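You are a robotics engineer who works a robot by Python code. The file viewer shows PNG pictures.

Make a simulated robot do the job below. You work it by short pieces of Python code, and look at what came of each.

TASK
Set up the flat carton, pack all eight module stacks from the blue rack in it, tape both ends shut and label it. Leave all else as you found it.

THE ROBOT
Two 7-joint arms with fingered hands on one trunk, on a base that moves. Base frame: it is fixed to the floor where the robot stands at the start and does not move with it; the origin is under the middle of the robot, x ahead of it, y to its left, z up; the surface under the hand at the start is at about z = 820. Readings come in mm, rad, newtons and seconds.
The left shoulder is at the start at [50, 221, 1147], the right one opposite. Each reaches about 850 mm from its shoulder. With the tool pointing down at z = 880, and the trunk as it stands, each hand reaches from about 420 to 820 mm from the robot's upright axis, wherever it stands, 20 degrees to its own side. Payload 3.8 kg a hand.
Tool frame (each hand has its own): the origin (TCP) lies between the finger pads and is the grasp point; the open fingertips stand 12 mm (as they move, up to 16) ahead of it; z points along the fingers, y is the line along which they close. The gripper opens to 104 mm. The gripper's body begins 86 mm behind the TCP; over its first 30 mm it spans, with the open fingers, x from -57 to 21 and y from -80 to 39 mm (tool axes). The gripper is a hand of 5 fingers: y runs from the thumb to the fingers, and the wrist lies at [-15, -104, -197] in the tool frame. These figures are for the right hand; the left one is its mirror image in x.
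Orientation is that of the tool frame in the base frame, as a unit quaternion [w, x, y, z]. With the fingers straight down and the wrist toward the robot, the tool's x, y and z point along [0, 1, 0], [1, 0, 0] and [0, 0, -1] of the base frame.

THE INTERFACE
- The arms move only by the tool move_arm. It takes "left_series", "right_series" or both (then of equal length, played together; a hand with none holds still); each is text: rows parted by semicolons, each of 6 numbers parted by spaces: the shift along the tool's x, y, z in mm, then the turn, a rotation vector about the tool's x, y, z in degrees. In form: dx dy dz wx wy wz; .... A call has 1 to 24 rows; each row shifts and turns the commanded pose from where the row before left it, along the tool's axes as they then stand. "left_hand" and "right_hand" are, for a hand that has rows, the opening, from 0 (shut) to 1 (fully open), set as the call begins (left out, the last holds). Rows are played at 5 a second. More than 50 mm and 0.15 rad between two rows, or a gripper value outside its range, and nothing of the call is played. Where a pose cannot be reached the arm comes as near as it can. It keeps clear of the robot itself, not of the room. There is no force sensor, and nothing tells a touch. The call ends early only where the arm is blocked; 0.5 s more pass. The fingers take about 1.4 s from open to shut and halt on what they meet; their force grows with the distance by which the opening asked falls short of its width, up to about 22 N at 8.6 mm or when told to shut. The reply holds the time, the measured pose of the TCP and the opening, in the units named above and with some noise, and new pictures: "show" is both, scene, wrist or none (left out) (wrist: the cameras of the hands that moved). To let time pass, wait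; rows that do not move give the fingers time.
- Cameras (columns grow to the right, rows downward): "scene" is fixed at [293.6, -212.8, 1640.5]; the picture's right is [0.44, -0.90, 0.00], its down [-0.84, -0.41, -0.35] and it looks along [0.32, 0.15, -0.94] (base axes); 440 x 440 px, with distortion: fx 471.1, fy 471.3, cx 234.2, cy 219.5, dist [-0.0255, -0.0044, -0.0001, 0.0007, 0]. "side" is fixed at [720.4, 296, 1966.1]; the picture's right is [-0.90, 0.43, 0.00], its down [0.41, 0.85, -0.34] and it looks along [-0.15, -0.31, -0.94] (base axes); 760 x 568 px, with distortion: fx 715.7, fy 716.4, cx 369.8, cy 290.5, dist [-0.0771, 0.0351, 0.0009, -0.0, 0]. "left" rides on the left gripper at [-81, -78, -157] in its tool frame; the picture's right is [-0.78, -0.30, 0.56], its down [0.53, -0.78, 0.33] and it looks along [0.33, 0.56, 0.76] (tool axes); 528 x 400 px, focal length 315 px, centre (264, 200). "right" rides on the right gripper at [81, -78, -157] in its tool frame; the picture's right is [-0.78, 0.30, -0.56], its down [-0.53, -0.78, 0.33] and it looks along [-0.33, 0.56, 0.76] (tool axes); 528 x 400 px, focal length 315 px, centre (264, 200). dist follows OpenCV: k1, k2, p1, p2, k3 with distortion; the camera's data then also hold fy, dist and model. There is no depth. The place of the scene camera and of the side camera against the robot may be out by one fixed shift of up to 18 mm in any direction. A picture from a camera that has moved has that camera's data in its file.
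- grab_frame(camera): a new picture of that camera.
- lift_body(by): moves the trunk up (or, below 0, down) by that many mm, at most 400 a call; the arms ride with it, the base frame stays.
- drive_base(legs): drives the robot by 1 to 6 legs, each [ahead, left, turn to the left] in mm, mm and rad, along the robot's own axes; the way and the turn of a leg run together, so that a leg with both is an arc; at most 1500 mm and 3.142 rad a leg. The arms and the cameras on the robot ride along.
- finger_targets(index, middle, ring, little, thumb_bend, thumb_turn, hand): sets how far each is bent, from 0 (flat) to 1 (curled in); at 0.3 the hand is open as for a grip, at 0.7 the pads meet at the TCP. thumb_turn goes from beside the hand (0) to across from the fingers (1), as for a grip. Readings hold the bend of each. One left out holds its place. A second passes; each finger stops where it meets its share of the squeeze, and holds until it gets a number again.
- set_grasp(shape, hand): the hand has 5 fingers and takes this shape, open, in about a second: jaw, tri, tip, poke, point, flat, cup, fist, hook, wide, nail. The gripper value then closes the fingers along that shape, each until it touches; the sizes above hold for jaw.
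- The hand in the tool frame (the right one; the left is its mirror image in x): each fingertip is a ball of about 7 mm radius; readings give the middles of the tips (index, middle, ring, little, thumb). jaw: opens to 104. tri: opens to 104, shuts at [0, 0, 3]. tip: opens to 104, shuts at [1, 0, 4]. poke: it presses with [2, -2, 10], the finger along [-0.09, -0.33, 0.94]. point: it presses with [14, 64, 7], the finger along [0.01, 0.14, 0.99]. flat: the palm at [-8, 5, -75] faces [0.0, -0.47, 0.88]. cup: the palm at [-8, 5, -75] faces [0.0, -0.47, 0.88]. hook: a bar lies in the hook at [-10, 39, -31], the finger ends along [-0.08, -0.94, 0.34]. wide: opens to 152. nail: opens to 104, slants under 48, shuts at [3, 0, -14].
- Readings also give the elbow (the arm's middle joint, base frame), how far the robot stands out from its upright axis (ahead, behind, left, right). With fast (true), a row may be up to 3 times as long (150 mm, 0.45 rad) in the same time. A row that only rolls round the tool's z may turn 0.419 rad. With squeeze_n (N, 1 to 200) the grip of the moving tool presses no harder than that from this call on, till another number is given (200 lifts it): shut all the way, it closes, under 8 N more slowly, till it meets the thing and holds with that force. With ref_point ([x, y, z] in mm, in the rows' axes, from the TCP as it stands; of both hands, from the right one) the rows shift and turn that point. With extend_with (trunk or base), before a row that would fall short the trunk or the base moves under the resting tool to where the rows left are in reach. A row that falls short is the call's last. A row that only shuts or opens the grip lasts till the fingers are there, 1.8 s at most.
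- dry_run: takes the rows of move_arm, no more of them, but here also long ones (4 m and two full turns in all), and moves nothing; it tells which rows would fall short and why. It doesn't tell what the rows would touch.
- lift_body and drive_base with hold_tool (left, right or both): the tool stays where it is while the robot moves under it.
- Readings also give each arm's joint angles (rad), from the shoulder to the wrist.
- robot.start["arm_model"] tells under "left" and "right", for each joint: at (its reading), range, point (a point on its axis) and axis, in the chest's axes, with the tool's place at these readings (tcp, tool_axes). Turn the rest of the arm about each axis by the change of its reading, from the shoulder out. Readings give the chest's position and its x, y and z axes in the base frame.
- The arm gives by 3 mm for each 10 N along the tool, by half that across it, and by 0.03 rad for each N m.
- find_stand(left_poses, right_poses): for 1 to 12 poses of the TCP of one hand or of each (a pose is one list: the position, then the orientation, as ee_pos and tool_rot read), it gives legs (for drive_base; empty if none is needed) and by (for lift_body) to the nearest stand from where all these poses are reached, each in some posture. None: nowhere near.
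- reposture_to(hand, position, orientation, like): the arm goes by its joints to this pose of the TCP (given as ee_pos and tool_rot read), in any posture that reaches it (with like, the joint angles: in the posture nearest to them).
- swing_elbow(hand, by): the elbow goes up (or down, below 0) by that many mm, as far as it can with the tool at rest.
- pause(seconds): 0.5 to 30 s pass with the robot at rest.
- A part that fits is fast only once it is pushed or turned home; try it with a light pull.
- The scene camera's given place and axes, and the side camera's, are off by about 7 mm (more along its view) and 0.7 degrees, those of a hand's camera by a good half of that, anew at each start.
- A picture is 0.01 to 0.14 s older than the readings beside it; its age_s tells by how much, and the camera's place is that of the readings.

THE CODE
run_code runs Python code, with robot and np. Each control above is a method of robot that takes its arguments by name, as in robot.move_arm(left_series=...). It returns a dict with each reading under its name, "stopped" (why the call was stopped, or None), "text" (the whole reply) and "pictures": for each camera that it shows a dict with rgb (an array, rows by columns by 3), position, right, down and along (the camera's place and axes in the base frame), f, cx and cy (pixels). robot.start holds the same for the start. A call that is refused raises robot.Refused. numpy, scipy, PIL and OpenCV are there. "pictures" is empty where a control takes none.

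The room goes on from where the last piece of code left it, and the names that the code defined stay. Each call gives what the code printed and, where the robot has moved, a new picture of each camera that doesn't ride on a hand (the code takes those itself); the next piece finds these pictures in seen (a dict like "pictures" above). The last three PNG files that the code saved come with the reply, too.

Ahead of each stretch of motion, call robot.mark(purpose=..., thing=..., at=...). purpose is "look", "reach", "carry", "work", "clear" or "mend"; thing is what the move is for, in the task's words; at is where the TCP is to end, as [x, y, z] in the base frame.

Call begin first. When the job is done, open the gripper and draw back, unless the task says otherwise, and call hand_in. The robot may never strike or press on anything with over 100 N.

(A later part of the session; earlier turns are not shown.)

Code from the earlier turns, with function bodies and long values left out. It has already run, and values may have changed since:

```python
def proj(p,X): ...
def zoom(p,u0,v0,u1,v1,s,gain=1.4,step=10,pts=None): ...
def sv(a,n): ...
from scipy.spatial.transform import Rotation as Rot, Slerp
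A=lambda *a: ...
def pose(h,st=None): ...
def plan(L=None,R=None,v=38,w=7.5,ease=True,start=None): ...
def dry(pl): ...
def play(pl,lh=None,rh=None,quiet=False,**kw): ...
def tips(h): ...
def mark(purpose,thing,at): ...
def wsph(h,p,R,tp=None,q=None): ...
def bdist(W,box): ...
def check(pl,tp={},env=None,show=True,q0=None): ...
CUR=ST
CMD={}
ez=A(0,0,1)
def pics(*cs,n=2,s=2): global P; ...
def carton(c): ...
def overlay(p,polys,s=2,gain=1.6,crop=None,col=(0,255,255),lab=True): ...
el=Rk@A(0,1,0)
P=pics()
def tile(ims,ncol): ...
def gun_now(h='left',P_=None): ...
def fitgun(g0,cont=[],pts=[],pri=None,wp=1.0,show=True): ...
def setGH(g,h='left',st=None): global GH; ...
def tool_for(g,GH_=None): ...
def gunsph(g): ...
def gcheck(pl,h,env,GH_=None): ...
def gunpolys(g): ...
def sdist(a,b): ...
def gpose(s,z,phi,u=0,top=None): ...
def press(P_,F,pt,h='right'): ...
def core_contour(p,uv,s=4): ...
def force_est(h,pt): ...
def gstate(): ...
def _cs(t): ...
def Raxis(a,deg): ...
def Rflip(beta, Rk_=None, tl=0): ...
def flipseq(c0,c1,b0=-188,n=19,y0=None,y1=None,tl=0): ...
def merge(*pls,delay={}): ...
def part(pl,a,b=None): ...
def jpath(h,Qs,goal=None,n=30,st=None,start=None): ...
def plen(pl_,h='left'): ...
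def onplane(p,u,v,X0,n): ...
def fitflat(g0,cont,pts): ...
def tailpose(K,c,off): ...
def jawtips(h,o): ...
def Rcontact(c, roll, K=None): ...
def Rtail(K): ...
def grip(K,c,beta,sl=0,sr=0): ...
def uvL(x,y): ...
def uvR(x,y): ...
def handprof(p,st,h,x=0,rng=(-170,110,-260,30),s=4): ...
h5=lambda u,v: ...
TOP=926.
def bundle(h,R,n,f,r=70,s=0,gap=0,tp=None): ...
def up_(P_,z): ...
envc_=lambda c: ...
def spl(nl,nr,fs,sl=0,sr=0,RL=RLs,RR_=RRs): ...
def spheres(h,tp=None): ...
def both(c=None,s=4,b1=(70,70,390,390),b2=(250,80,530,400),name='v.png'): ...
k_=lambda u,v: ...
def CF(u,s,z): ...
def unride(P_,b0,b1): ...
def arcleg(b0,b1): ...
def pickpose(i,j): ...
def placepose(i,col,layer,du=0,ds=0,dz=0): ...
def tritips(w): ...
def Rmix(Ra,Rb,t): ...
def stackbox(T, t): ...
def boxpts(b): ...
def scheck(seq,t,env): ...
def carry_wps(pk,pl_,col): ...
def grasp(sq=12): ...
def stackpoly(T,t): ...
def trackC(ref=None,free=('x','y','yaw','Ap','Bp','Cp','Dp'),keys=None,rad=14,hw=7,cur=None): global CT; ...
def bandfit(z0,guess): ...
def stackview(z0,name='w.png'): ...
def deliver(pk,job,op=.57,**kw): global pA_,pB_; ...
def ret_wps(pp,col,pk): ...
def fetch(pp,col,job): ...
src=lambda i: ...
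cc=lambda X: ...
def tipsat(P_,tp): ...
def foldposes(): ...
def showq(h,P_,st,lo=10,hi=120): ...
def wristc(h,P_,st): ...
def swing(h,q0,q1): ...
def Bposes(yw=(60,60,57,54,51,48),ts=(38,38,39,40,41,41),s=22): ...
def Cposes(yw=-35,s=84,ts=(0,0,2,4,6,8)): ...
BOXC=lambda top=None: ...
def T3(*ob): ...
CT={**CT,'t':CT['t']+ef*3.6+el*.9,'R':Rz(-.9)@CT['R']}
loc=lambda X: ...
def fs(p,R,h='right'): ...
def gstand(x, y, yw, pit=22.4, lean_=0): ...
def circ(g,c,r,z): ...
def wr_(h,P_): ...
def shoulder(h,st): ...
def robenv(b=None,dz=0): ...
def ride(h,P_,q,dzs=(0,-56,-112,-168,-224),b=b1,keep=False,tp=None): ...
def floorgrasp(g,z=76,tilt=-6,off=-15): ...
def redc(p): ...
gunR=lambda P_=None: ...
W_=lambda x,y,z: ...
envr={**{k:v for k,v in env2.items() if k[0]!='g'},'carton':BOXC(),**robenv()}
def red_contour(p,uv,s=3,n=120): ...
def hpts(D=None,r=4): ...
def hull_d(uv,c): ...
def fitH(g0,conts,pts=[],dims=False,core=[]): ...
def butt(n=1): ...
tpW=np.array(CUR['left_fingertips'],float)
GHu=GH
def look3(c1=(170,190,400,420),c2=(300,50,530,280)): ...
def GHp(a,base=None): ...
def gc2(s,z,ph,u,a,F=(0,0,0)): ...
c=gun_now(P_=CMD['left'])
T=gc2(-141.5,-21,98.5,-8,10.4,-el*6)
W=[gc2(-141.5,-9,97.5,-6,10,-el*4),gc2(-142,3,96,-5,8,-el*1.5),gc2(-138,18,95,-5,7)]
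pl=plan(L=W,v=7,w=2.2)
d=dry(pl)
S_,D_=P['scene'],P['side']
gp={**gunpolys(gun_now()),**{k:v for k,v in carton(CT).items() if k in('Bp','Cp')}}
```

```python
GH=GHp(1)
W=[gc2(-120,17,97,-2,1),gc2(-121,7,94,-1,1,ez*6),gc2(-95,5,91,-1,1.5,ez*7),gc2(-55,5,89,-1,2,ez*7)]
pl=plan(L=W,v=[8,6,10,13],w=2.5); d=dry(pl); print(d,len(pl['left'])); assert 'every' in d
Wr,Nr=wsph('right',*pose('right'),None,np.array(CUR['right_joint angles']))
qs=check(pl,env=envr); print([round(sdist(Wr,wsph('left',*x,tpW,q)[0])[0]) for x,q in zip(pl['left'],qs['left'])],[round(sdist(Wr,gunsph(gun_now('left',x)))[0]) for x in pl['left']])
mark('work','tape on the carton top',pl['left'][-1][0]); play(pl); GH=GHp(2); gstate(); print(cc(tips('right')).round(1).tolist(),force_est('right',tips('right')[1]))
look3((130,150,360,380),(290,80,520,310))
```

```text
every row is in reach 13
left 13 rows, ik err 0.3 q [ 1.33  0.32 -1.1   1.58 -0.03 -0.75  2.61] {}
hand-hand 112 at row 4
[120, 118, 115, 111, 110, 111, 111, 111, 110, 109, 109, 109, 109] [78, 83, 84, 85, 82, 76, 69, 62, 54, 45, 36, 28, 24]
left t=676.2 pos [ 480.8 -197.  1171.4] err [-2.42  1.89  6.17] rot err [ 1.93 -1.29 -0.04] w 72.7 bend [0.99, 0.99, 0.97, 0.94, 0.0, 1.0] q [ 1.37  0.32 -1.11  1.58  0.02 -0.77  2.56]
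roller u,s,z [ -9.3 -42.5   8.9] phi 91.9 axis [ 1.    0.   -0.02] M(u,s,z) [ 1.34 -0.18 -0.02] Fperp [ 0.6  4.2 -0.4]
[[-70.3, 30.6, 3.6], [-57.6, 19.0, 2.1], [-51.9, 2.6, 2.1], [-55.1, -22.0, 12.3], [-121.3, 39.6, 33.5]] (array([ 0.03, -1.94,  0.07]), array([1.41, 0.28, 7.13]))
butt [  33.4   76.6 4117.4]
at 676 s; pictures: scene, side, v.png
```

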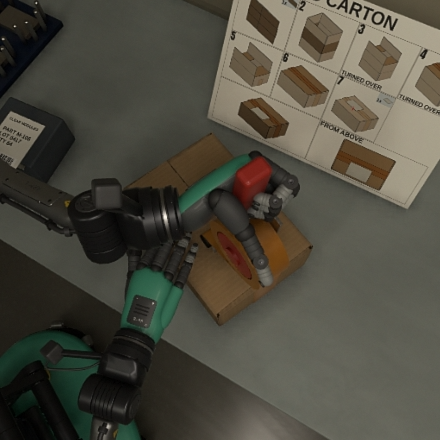

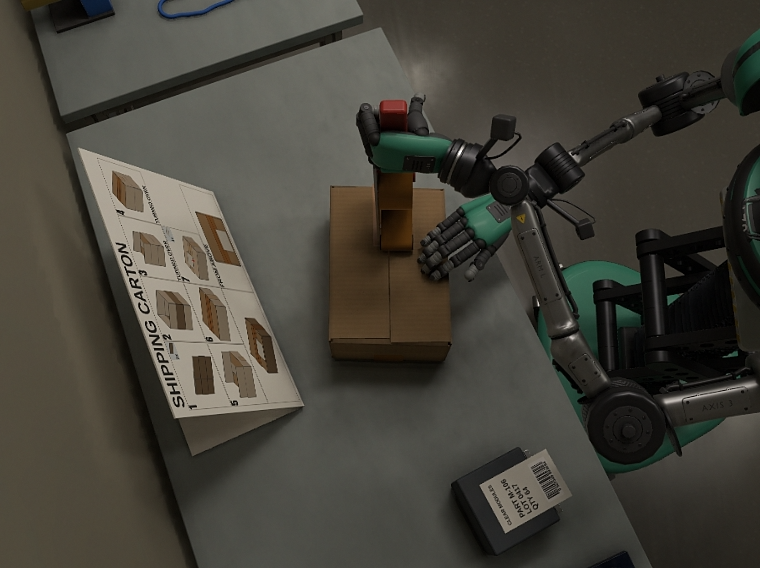

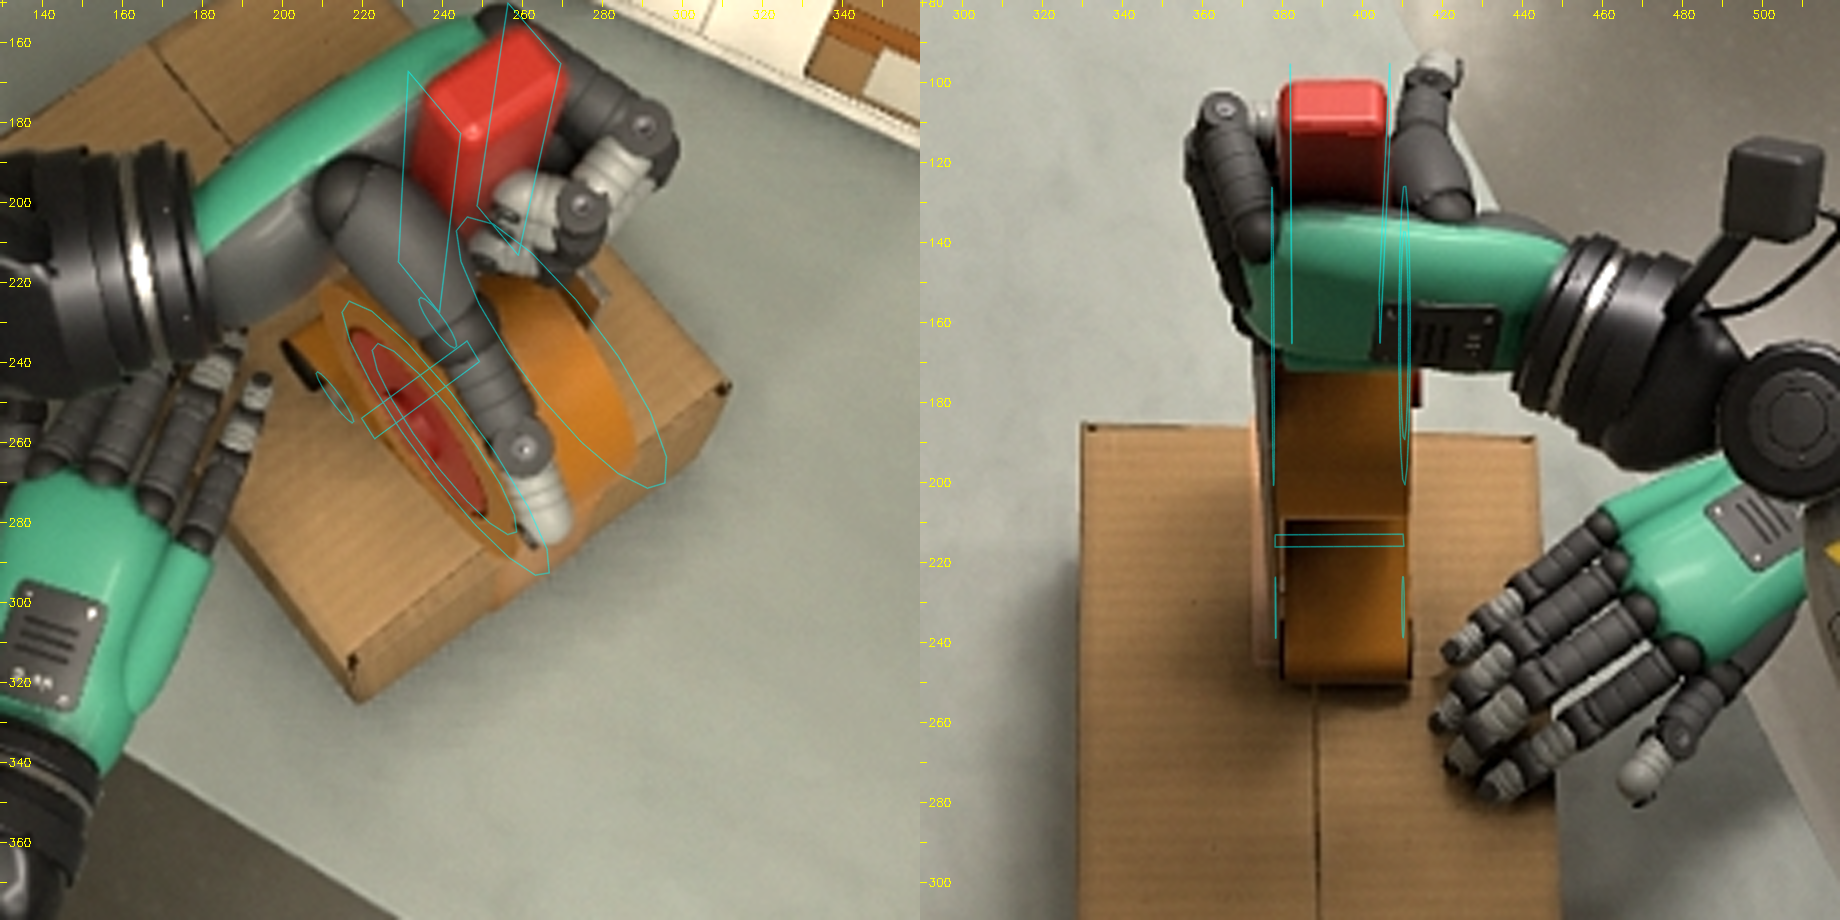

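```python
S_,D_=P['scene'],P['side']
GH=GHp(-2)
g1=fitgun(gun_now(),[(S_,core_contour(S_,(232,250)))],[(S_,A(0,0,26),204,240.5),(D_,A(0,0,26),411.5,241.7),(D_,A(0,0,-26),379.5,242)],wp=1.2,pri=lambda g:A((g[0][2]-TOP-9)*.5))
setGH(g1); gstate(); GHt=GH; print(np.degrees(Rot.from_matrix(GHu[1].T@GH[1]).as_rotvec()),GHu[1].T@((GH[0]+GH[1]@A(-244,28,0))-(GHu[0]+GHu[1]@A(-244,28,0))))
print('cmd',cc(gun_now(P_=CMD['left'])[0]).round(1))
gp={**gunpolys(gun_now())}
sv(tile([overlay(S_,gp,4,1.8,(130,130,360,360)),zoom(S_,215,235,325,335,9,2.0)],2),'v.png')
```

```text
gun fit cost 7.32 roller [489.8 -75.8 935.5] turn (gun axes) [-0.5  0.8  1. ]
roller u,s,z [-10.6 -24.1   9.5] phi 94.9 axis [ 1.    0.01 -0.01] M(u,s,z) [ 1.34 -0.18 -0.02] Fperp [ 0.6  4.3 -0. ]
[-0.48  0.77 -1.02] [ 2.   -5.51  4.37]
cmd [[ -8.9 -34.4  -0.7]]
at 676 s; pictures: v.png
```

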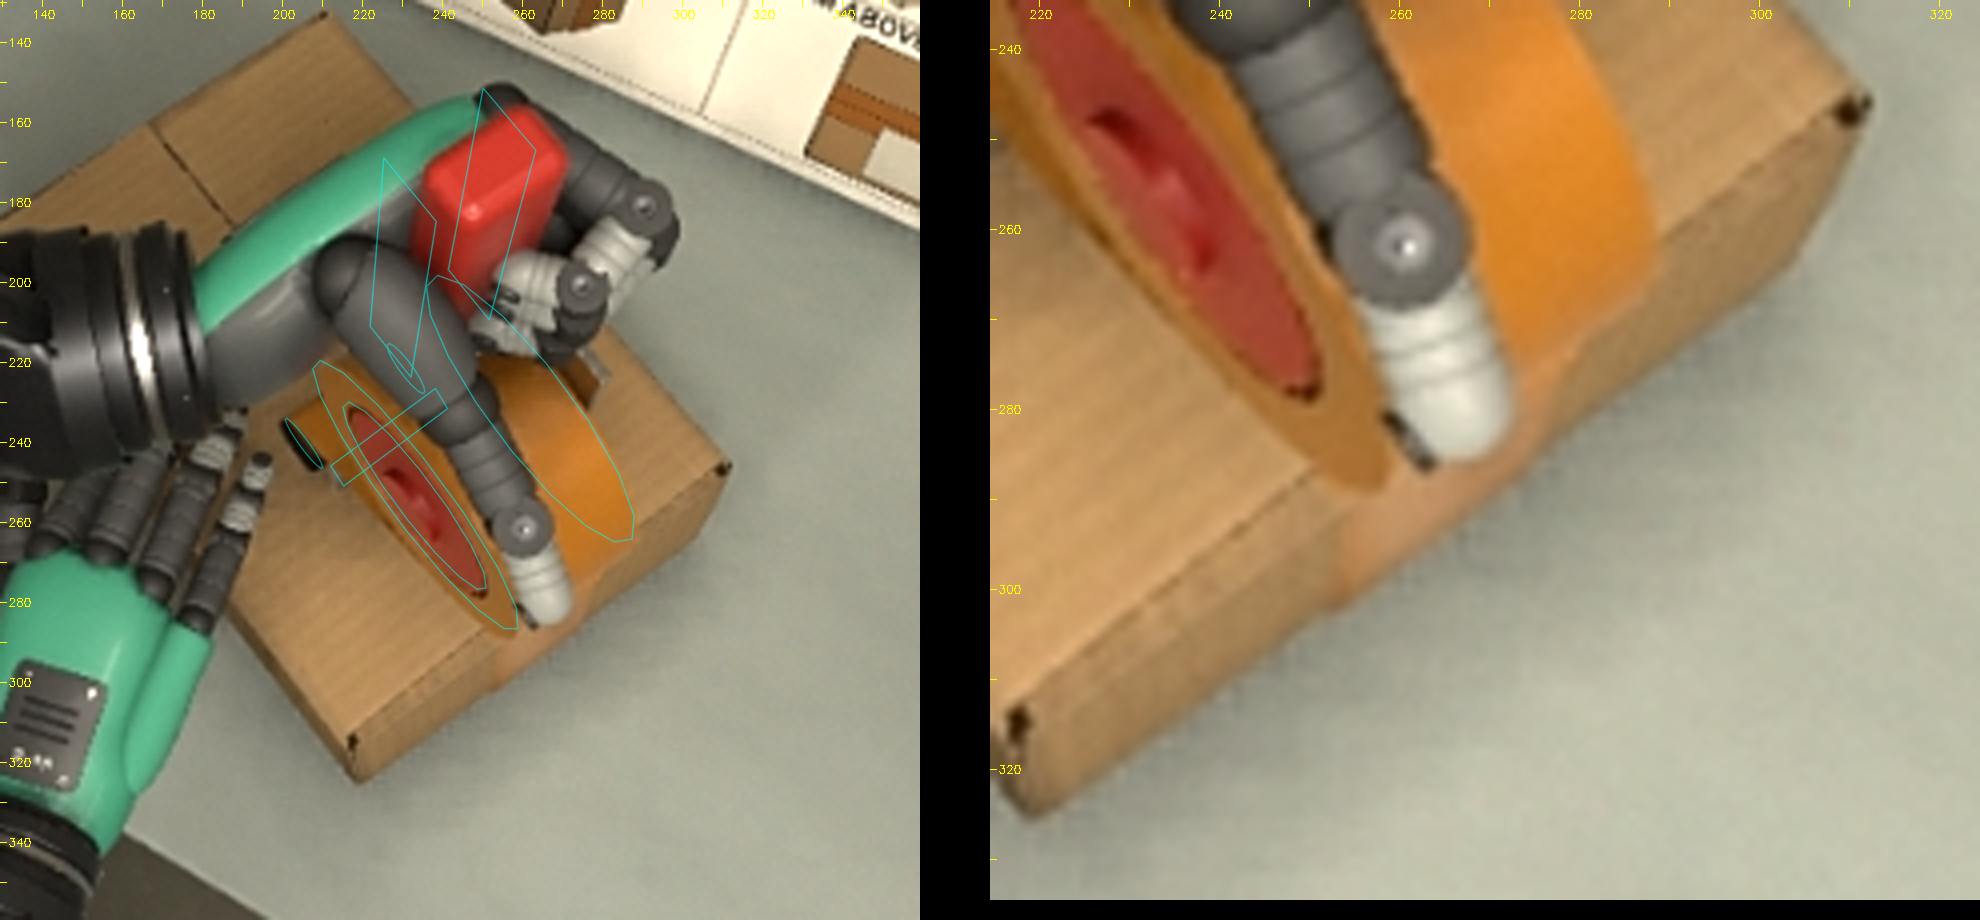

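```python
def gt(s,z,ph,u=0): return tool_for(gpose(s,z,ph,u),GHt)
W=[gt(-5,2,91,0),gt(50,2.5,89,2),gt(108,3,86,2)]
pl=plan(L=W,v=[13,17,17],w=3); d=dry(pl); print(d,len(pl['left'])); assert 'every' in d
Wr,Nr=wsph('right',*pose('right'),None,np.array(CUR['right_joint angles']))
qs=check(pl,env=envr); print([round(sdist(Wr,gunsph(gun_now('left',x)))[0]) for x in pl['left']])
mark('work','tape on the carton top',pl['left'][-1][0]); play(pl); gstate(); print(cc(tips('right')).round(1).tolist(),force_est('right',tips('right')[1]))
look3((60,60,290,290),(290,170,520,400))
sv(overlay(P['right'],gunpolys(gun_now()),3,1.8),'w.png')
```

```text
every row is in reach 12
left 12 rows, ik err 0.3 q [ 1.18  0.74 -0.9   1.78  0.16 -0.5   2.59] {}
hand-hand 126 at row 0
[18, 20, 20, 20, 23, 28, 34, 39, 46, 53, 61, 63]
left t=679.1 pos [ 563.4  -49.8 1186.3] err [-0.42 -1.16  6.3 ] rot err [ 0.82 -0.5   0.19] w 72.6 bend [0.99, 0.99, 0.97, 0.94, 0.0, 1.0] q [ 1.2   0.75 -0.91  1.79  0.19 -0.51  2.56]
roller u,s,z [  2.3 110.8  10.5] phi 87.0 axis [1. 0. 0.] M(u,s,z) [ 0.56 -0.05  0.11] Fperp [ 0.2  2.  -0.3]
[[-71.3, 31.6, 4.5], [-58.5, 18.5, 3.6], [-53.0, 2.3, 3.6], [-53.9, -23.5, 14.5], [-120.5, 37.8, 35.2]] (array([-0.11, -2.04,  0.22]), array([1.39, 0.72, 7.42]))
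butt [  32.2   76.2 4046.6]
at 679 s; pictures: scene, side, v.png, w.png
```

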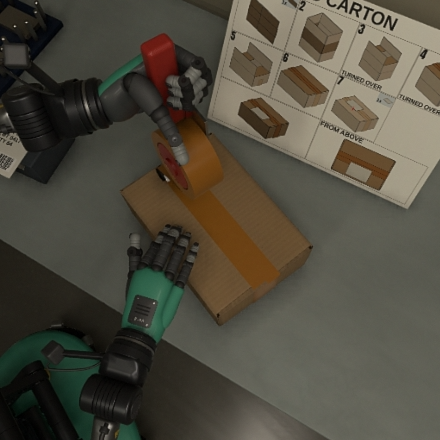

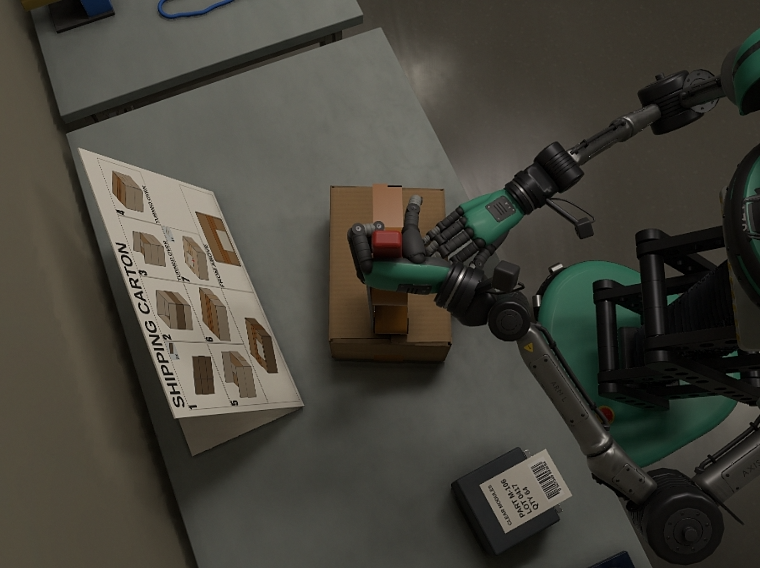

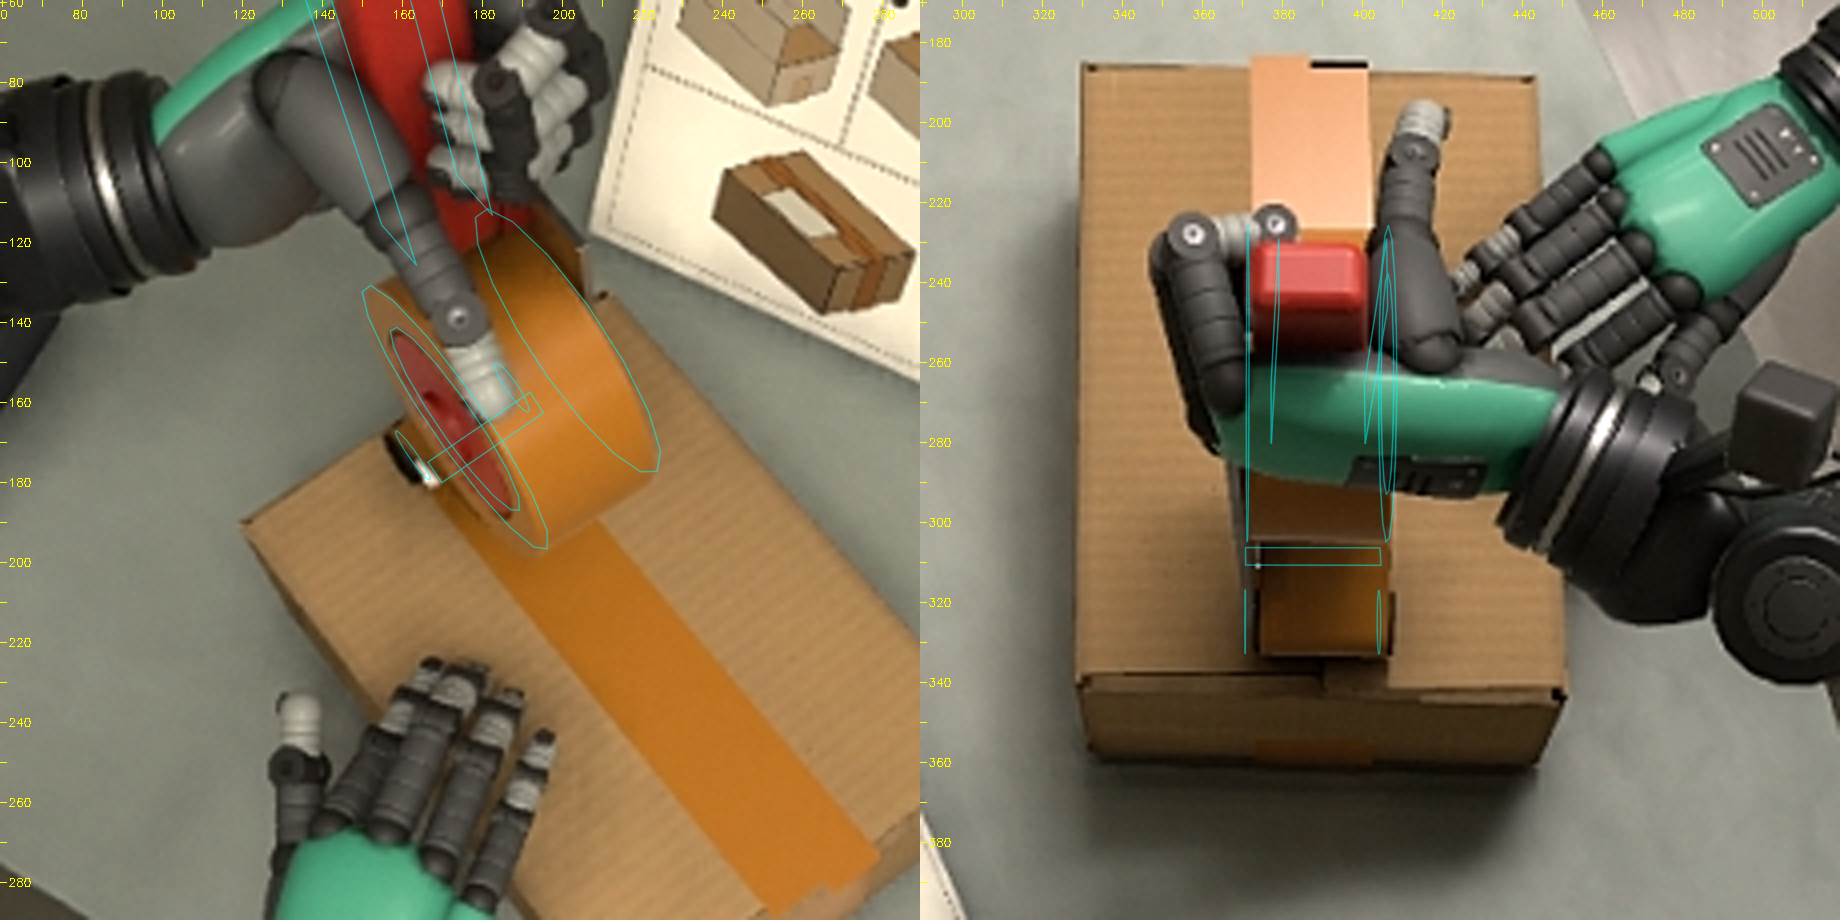

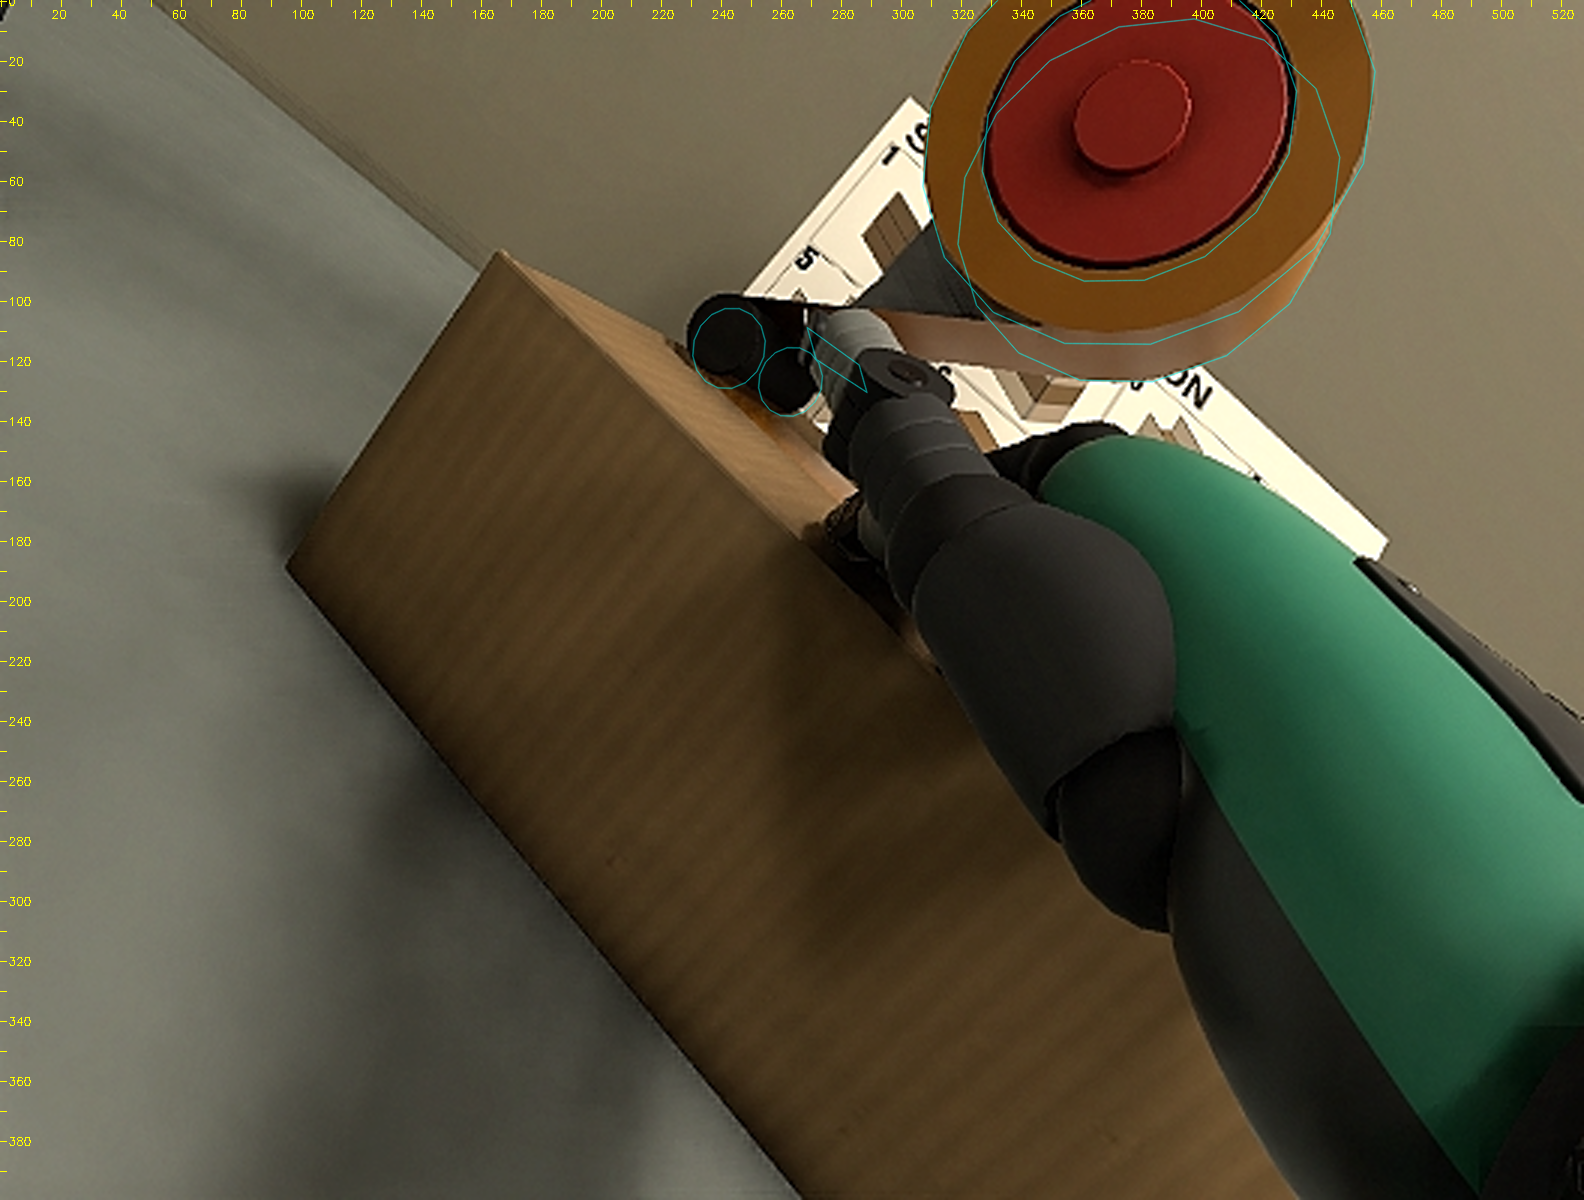

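```python
S_,D_,R_=P['scene'],P['side'],P['right']
print({k:proj(S_,carton(CT)[k]).round(1).tolist() for k in 'BC'},{k:proj(D_,carton(CT)[k]).round(1).tolist() for k in 'BC'},proj(R_,carton(CT)['B']).round(1).tolist())
sv(tile([overlay(S_,carton(CT),8,1.8,(110,120,225,215)),overlay(S_,carton(CT),8,1.8,(205,235,320,330)),overlay(D_,carton(CT),7,1.8,(320,310,460,370)),overlay(D_,carton(CT),7,1.8,(320,170,460,230))],2),'v.png')
```

```text
{'B': [[220.0, 325.5], [135.6, 212.8], [122.7, 190.3], [217.3, 316.1]], 'C': [[216.3, 160.5], [304.3, 263.9], [312.7, 246.9], [213.5, 132.9]]} {'B': [[437.3, 214.0], [441.8, 357.7], [448.6, 341.4], [443.2, 187.1]], 'C': [[330.7, 353.9], [333.8, 210.6], [331.1, 183.4], [327.5, 337.3]]} [[339.7, 487.2], [101.2, 193.6], [171.1, 90.2], [477.5, 388.7]]
at 679 s; pictures: v.png
```

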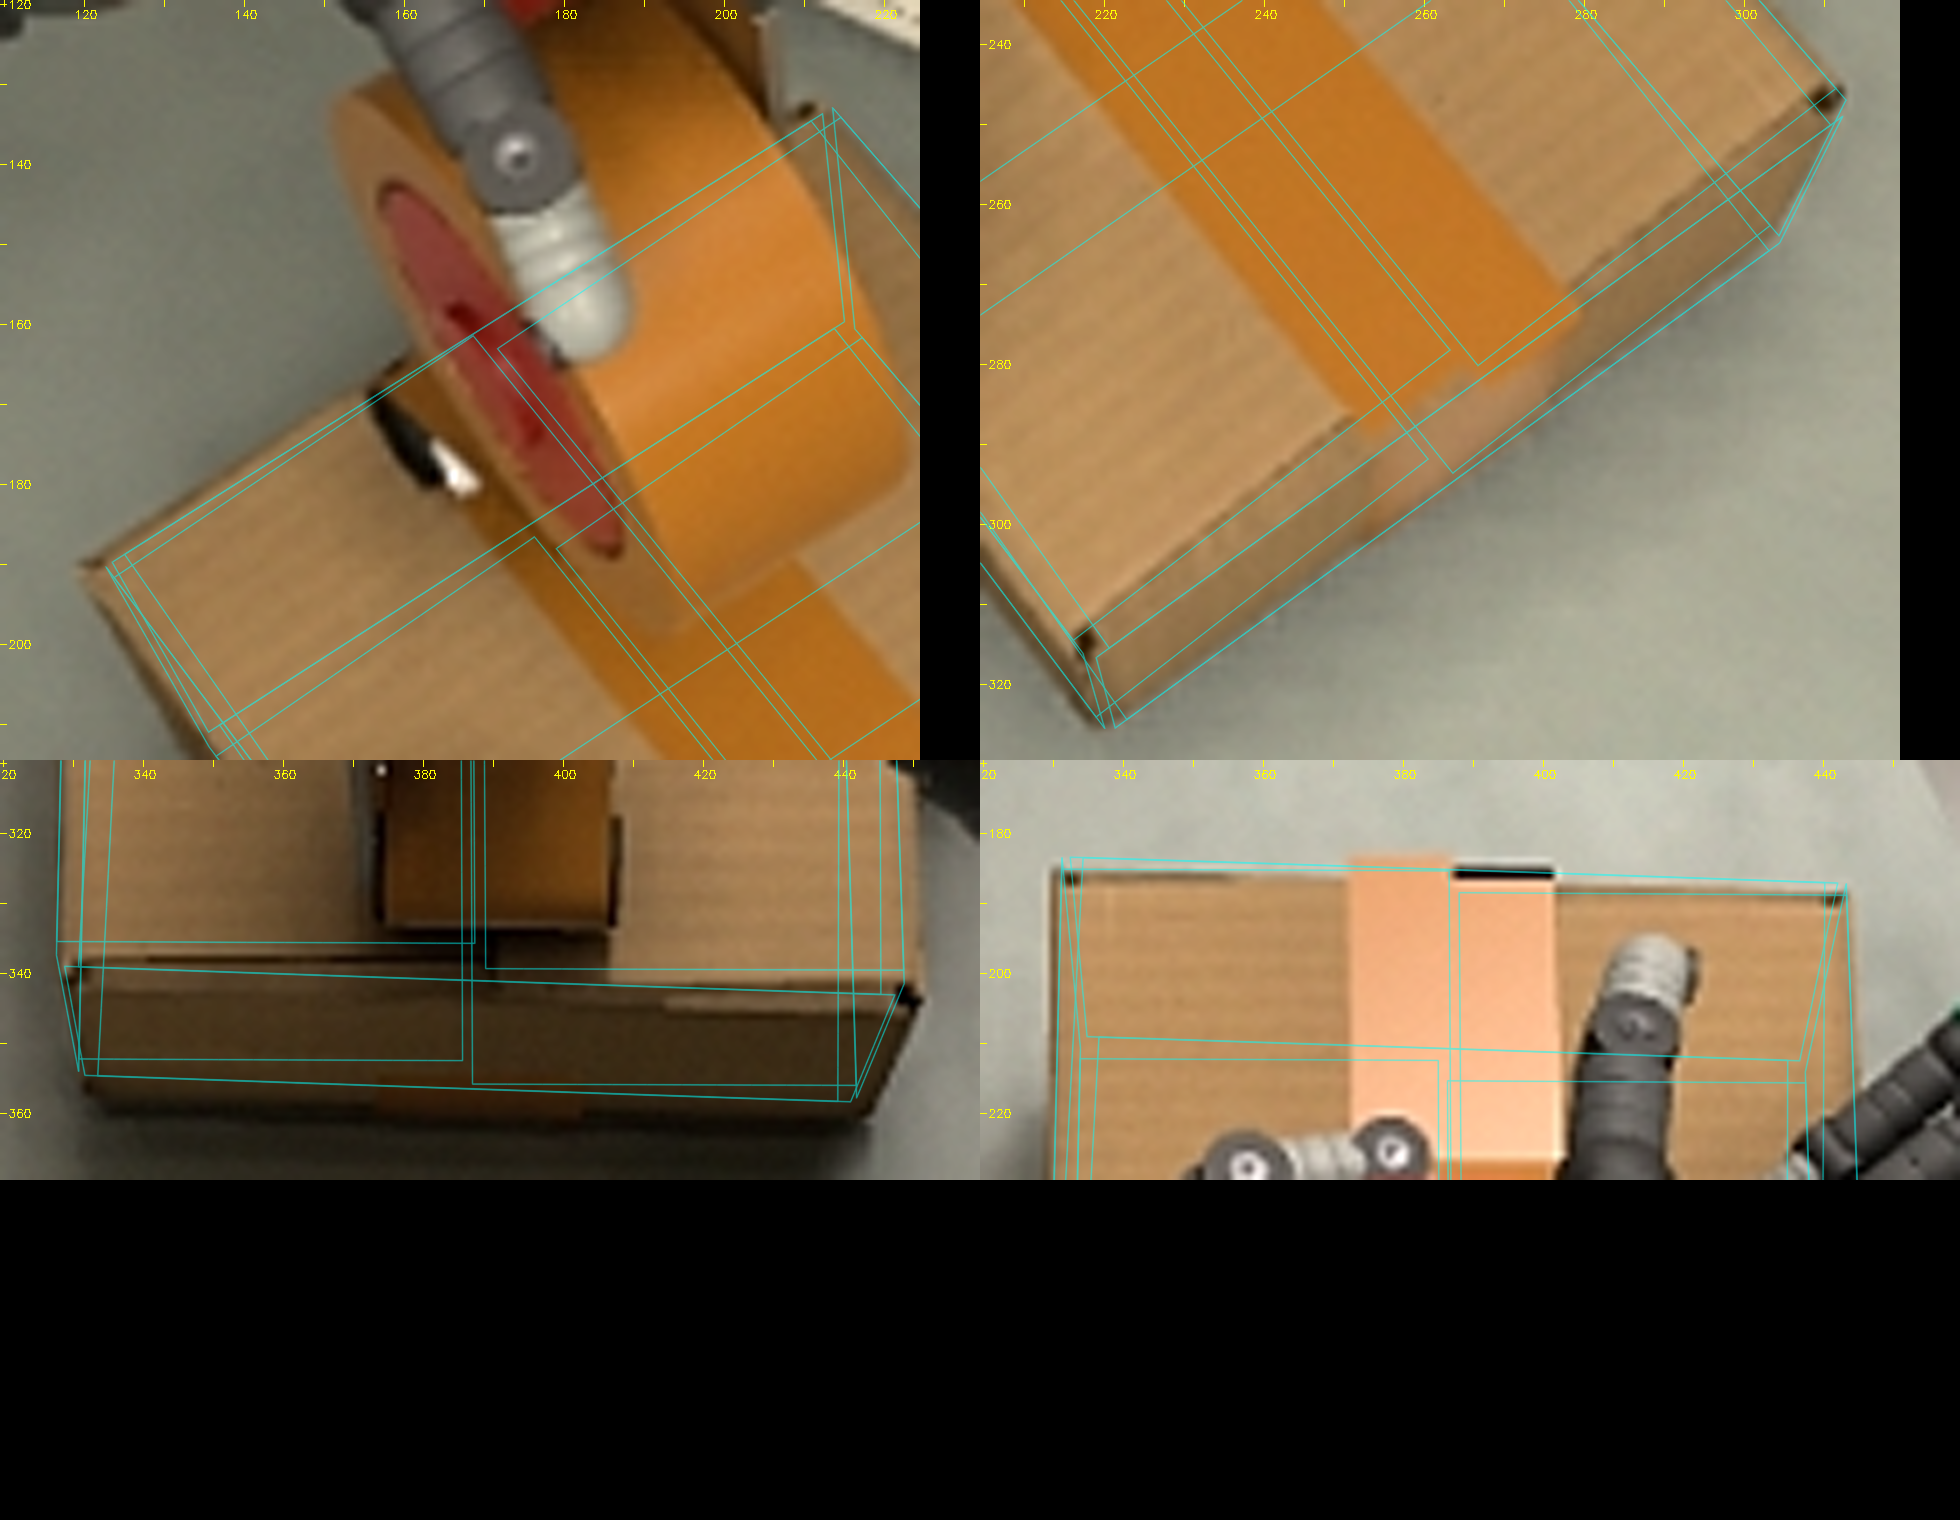

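```python
W=[gt(128,3.5,83,3),gt(139,2.5,72,3),gt(146,-1,58,3),gt(149,-8,44,3)]
pl=plan(L=W,v=9,w=4.5); d=dry(pl); print(d,len(pl['left'])); assert 'every' in d
qs=check(pl,env=envr); gcheck(pl,'left',envr); print(np.array(qs['left'])[::3].round(2))
pl2=plan(L=W+[gt(135,-15,37,3),gt(135,-50,37,3),gt(146,-60,60,3)],v=12,w=4.5); print(dry(pl2)); qs=check(pl2,env=envr); gcheck(pl2,'left',envr)
mark('work','tape on the carton top',pl['left'][-1][0]); play(pl); gstate(); print(cc(tips('right')).round(1).tolist(),force_est('right',tips('right')[1]))
def look4(c1=(20,60,220,260),c2=(300,270,500,470),c3=(110,0,310,200)):
    pics(n=2); gp=gunpolys(gun_now())
    sv(tile([overlay(P['scene'],gp,3,1.8,c1),overlay(P['side'],gp,3,1.8,c2),overlay(P['right'],gp,3,1.8,c3)],3),'v.png'); print('butt',butt())
look4()
```

```text
every row is in reach 28
left 28 rows, ik err 0.3 q [ 0.55  0.74 -0.21  1.67  0.48  0.04  2.64] {'rack': (43, 'forearm', 27)}
hand-hand 178 at row 0
gun clearance {'carton': (-9, 5)}
[[ 1.15  0.75 -0.87  1.79  0.17 -0.49  2.57]
 [ 1.11  0.8  -0.82  1.79  0.21 -0.44  2.58]
 [ 1.02  0.8  -0.71  1.8   0.22 -0.38  2.59]
 [ 0.94  0.82 -0.62  1.79  0.25 -0.32  2.6 ]
 [ 0.86  0.81 -0.53  1.79  0.28 -0.27  2.61]
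 [ 0.78  0.8  -0.44  1.77  0.31 -0.21  2.62]
 [ 0.71  0.79 -0.36  1.75  0.35 -0.15  2.62]
 [ 0.64  0.77 -0.3   1.73  0.39 -0.08  2.63]
 [ 0.59  0.75 -0.24  1.7   0.44 -0.02  2.63]
 [ 0.55  0.74 -0.21  1.67  0.48  0.04  2.64]]
every row is in reach
left 34 rows, ik err 0.3 q [ 0.6   0.73 -0.34  1.71  0.25 -0.04  2.61] {'disp': (30, 'forearm', 24), 'rack': (34, 'forearm', 25)}
hand-hand 179 at row 0
gun clearance {'table': (25, 28), 'carton': (-13, 33)}
left t=687.2 pos [ 664.5  159.5 1157.6] err [-0.67  3.61  2.74] rot err [ 0.05 -0.02  0.02] w 71.5 bend [0.99, 1.0, 0.98, 0.94, 0.0, 1.0] q [ 0.55  0.74 -0.21  1.68  0.44  0.04  2.68]
roller u,s,z [  0.8 152.1  -5.4] phi 44.1 axis [ 1.  0. -0.] M(u,s,z) [0.03 0.   0.01] Fperp [ 0.   0.1 -0.1]
[[-70.8, 29.5, 3.6], [-59.0, 17.2, 3.1], [-53.3, 0.7, 3.3], [-56.2, -21.1, 14.0], [-122.9, 40.3, 34.2]] (array([-0.25, -2.11,  0.23]), array([1.45, 0.64, 7.64]))
butt [  30.5   78.  3613.5]
at 687 s; pictures: scene, side, v.png
```

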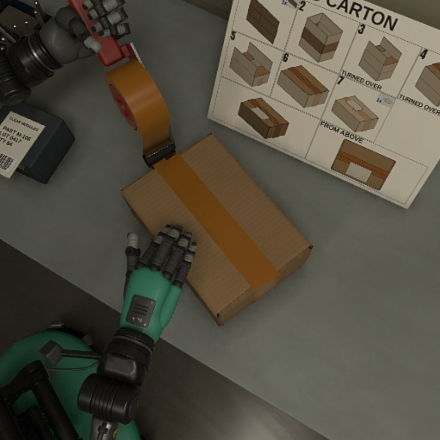

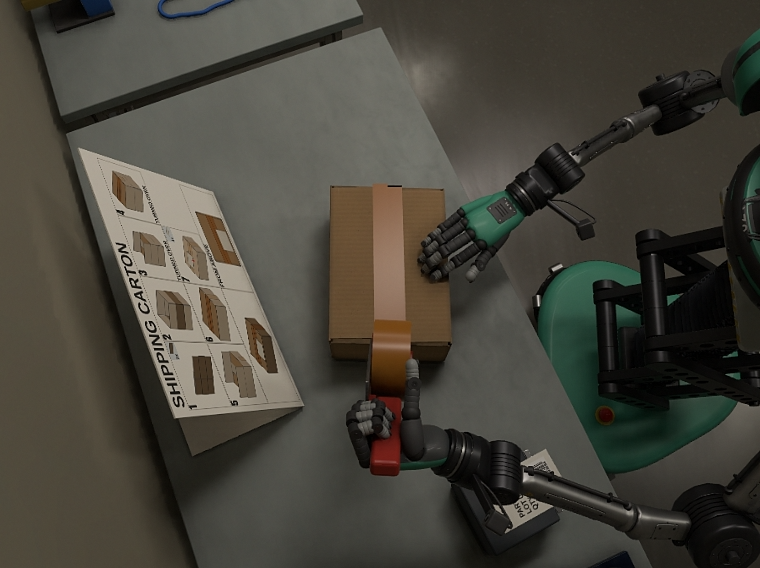

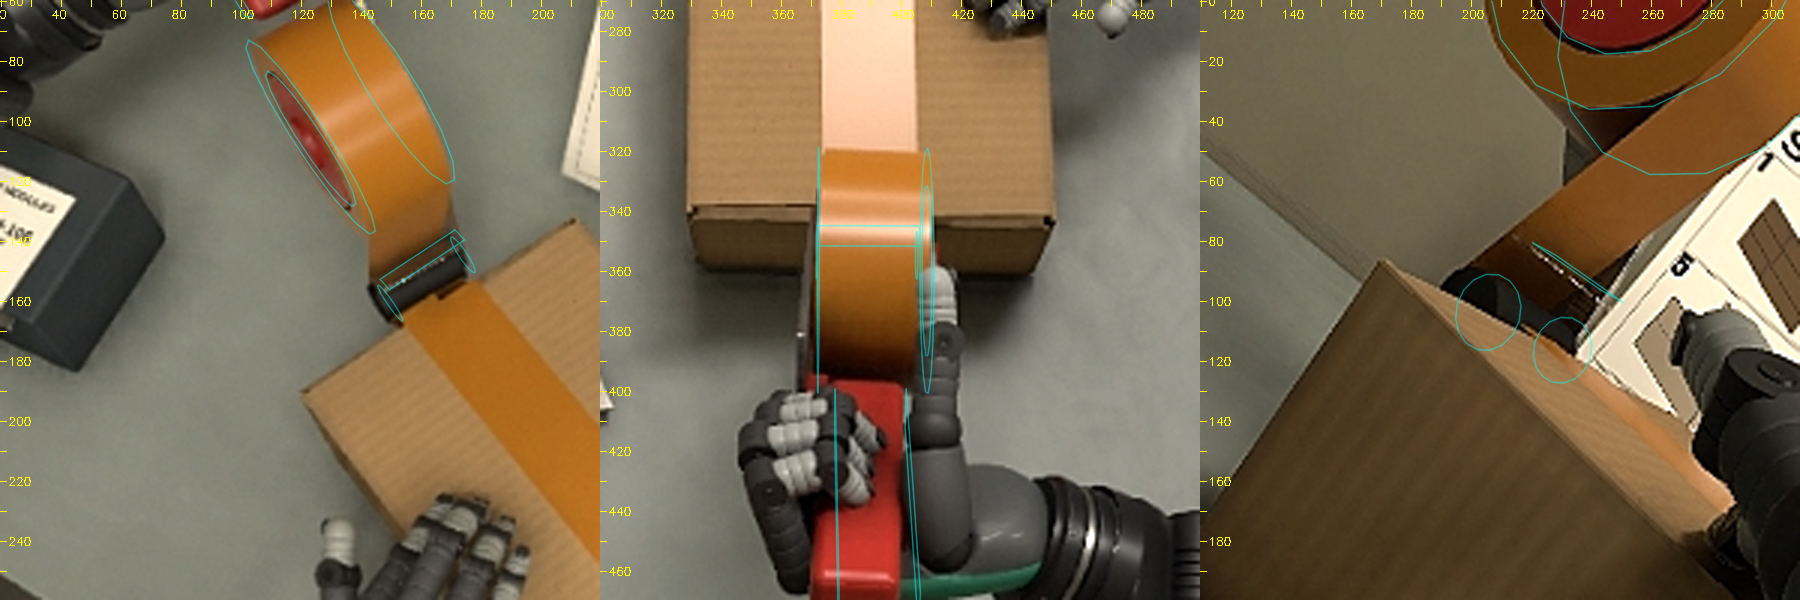

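```python
W=[gt(141,-9,39,3),gt(130,-5,35.5,3),gt(124,-12,35,3),gt(123,-32,35,3)]
pl=plan(L=W,v=7,w=3); d=dry(pl); print(d,len(pl['left'])); assert 'every' in d
qs=check(pl,env=envr)
mark('work','tape on the carton top',pl['left'][-1][0]); k=len(pl['left'])//2
play(pl); gstate(); print(cc(tips('right')).round(1).tolist(),force_est('right',tips('right')[1]))
Wl,Nl=wsph('left',*pose('left'),None,np.array(CUR['left_joint angles'])); print({n:(round(bdist(Wl,b).min()),Nl[bdist(Wl,b).argmin()]) for n,b in envr.items()},CUR['left_elbow'])
look4()
```

```text
every row is in reach 9
left 9 rows, ik err 0.2 q [ 0.47  0.6  -0.16  1.61  0.44  0.14  2.68] {'disp': (32, 'forearm', 8), 'rack': (39, 'forearm', 2)}
hand-hand 232 at row 8
left t=689.5 pos [ 671.6  169.2 1110.1] err [ 2.17  4.62 -0.31] rot err [ 2.35 -1.1   0.  ] w 72.0 bend [0.99, 0.99, 0.98, 0.94, 0.0, 1.0] q [ 0.47  0.65 -0.18  1.61  0.46  0.15  2.67]
roller u,s,z [  2.7 138.  -38.7] phi 37.6 axis [ 1.  0. -0.] M(u,s,z) [1.51 0.03 0.  ] Fperp [-0.   2.3 -4.4]
[[-69.5, 29.8, 4.0], [-58.0, 17.0, 3.3], [-52.6, 0.2, 3.4], [-55.3, -20.3, 14.9], [-121.9, 41.2, 35.4]] (array([-0.13, -2.19,  0.16]), array([1.56, 0.5 , 8.03]))
{'table': (81, 'forearm'), 'disp': (35, 'forearm'), 'board': (160, 'finger'), 'rack': (35, 'forearm'), 'carton': (164, 'palm'), 'base': (669, 'forearm'), 'link': (247, 'forearm'), 'chest': (197, 'forearm')} [274.2, 485.6, 933.3]
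butt [  32.8   81.6 3773.8]
at 690 s; pictures: scene, side, v.png
```

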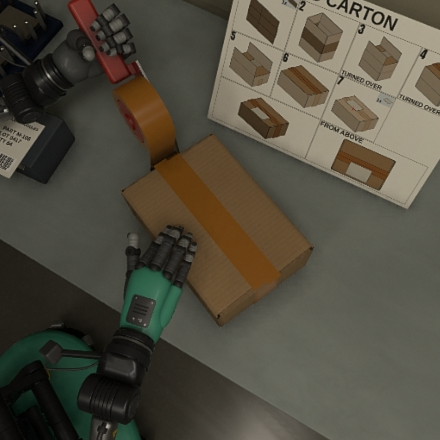

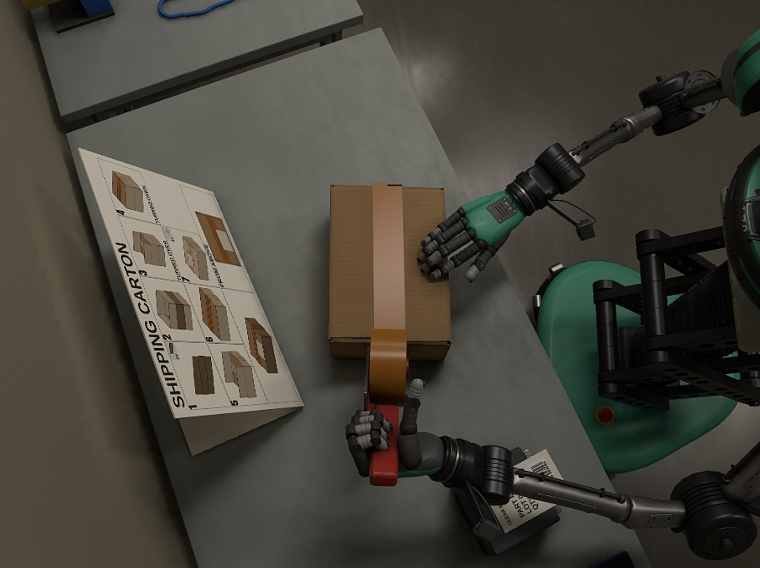

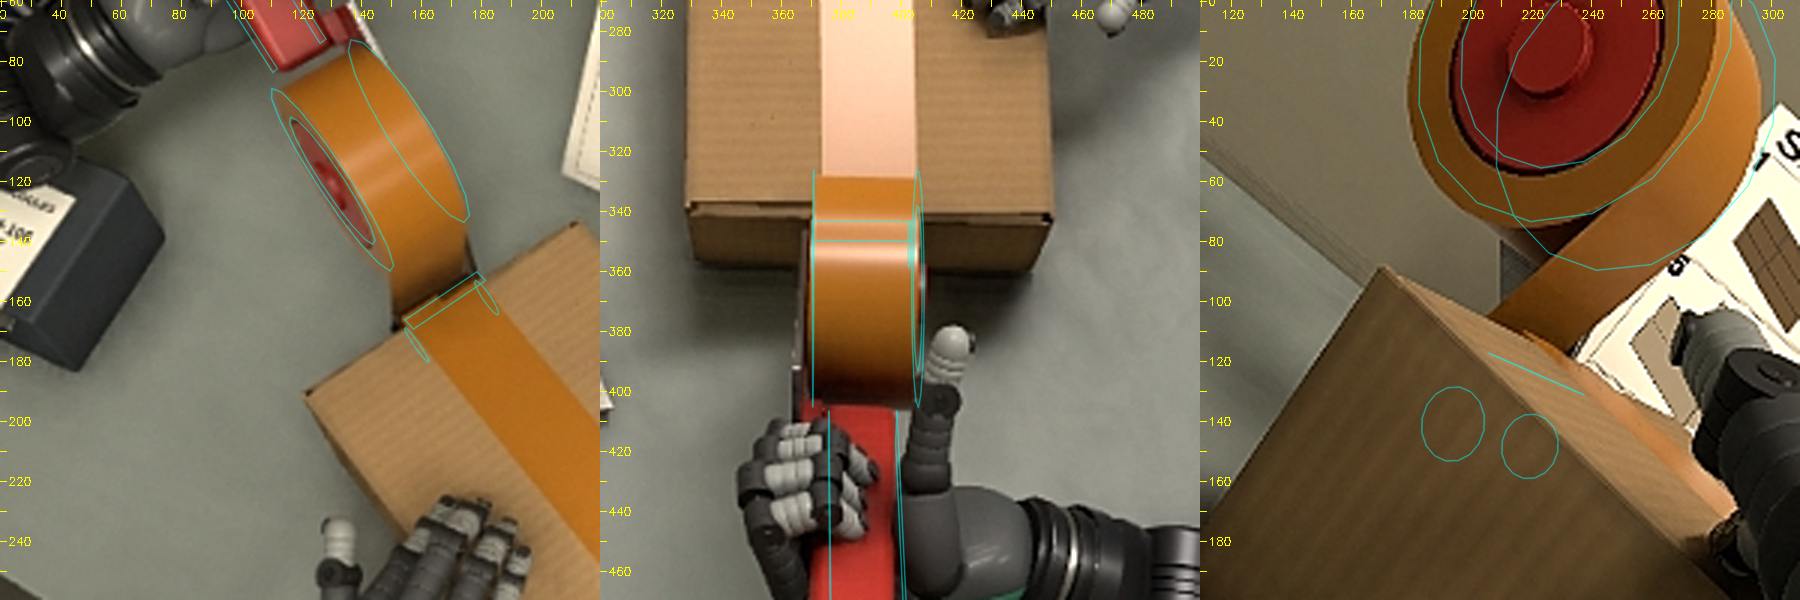

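```python
W=[gt(126,-55,38,3),gt(137,-66,48,3),gt(144,-72,62,3)]
pl=plan(L=W,v=10,w=4); d=dry(pl); print(d,len(pl['left'])); assert 'every' in d
qs=check(pl,env=envr); gcheck(pl,'left',envr)
mark('work','cut the tape',pl['left'][-1][0])
play(pl); gstate(); print(cc(tips('right')).round(1).tolist(),force_est('right',tips('right')[1]))
look4()
sv(tile([zoom(P['side'],340,310,440,410,9,2.5),zoom(P['scene'],120,110,220,210,9,2.2)],2),'w.png')
```

```text
every row is in reach 12
left 12 rows, ik err 0.2 q [ 0.6   0.71 -0.36  1.71  0.17 -0.05  2.64] {'disp': (26, 'forearm', 1), 'rack': (38, 'forearm', 2)}
hand-hand 187 at row 11
gun clearance {'table': (21, 11), 'carton': (-20, 0)}
left t=692.4 pos [ 628.1   87.4 1124.6] err [-0.25  6.65 10.71] rot err [ 1.7  -1.05 -0.32] w 71.7 bend [0.98, 0.99, 0.98, 0.94, 0.01, 1.0] q [ 0.62  0.77 -0.38  1.72  0.35 -0.05  2.49]
roller u,s,z [  0.6 159.2 -62.4] phi 64.0 axis [ 1.   -0.01  0.  ] M(u,s,z) [ 1.16 -0.11 -0.18] Fperp [-0.1  2.7 -2. ]
[[-71.6, 30.5, 2.5], [-58.6, 17.1, 2.9], [-53.5, 1.7, 3.9], [-53.0, -28.2, 13.4], [-118.3, 34.4, 34.6]] (array([ 0.06, -2.06, -0.47]), array([ 1.84, -1.69,  7.6 ]))
butt [  34.5   80.2 3968.4]
at 692 s; pictures: scene, side, v.png, w.png
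```

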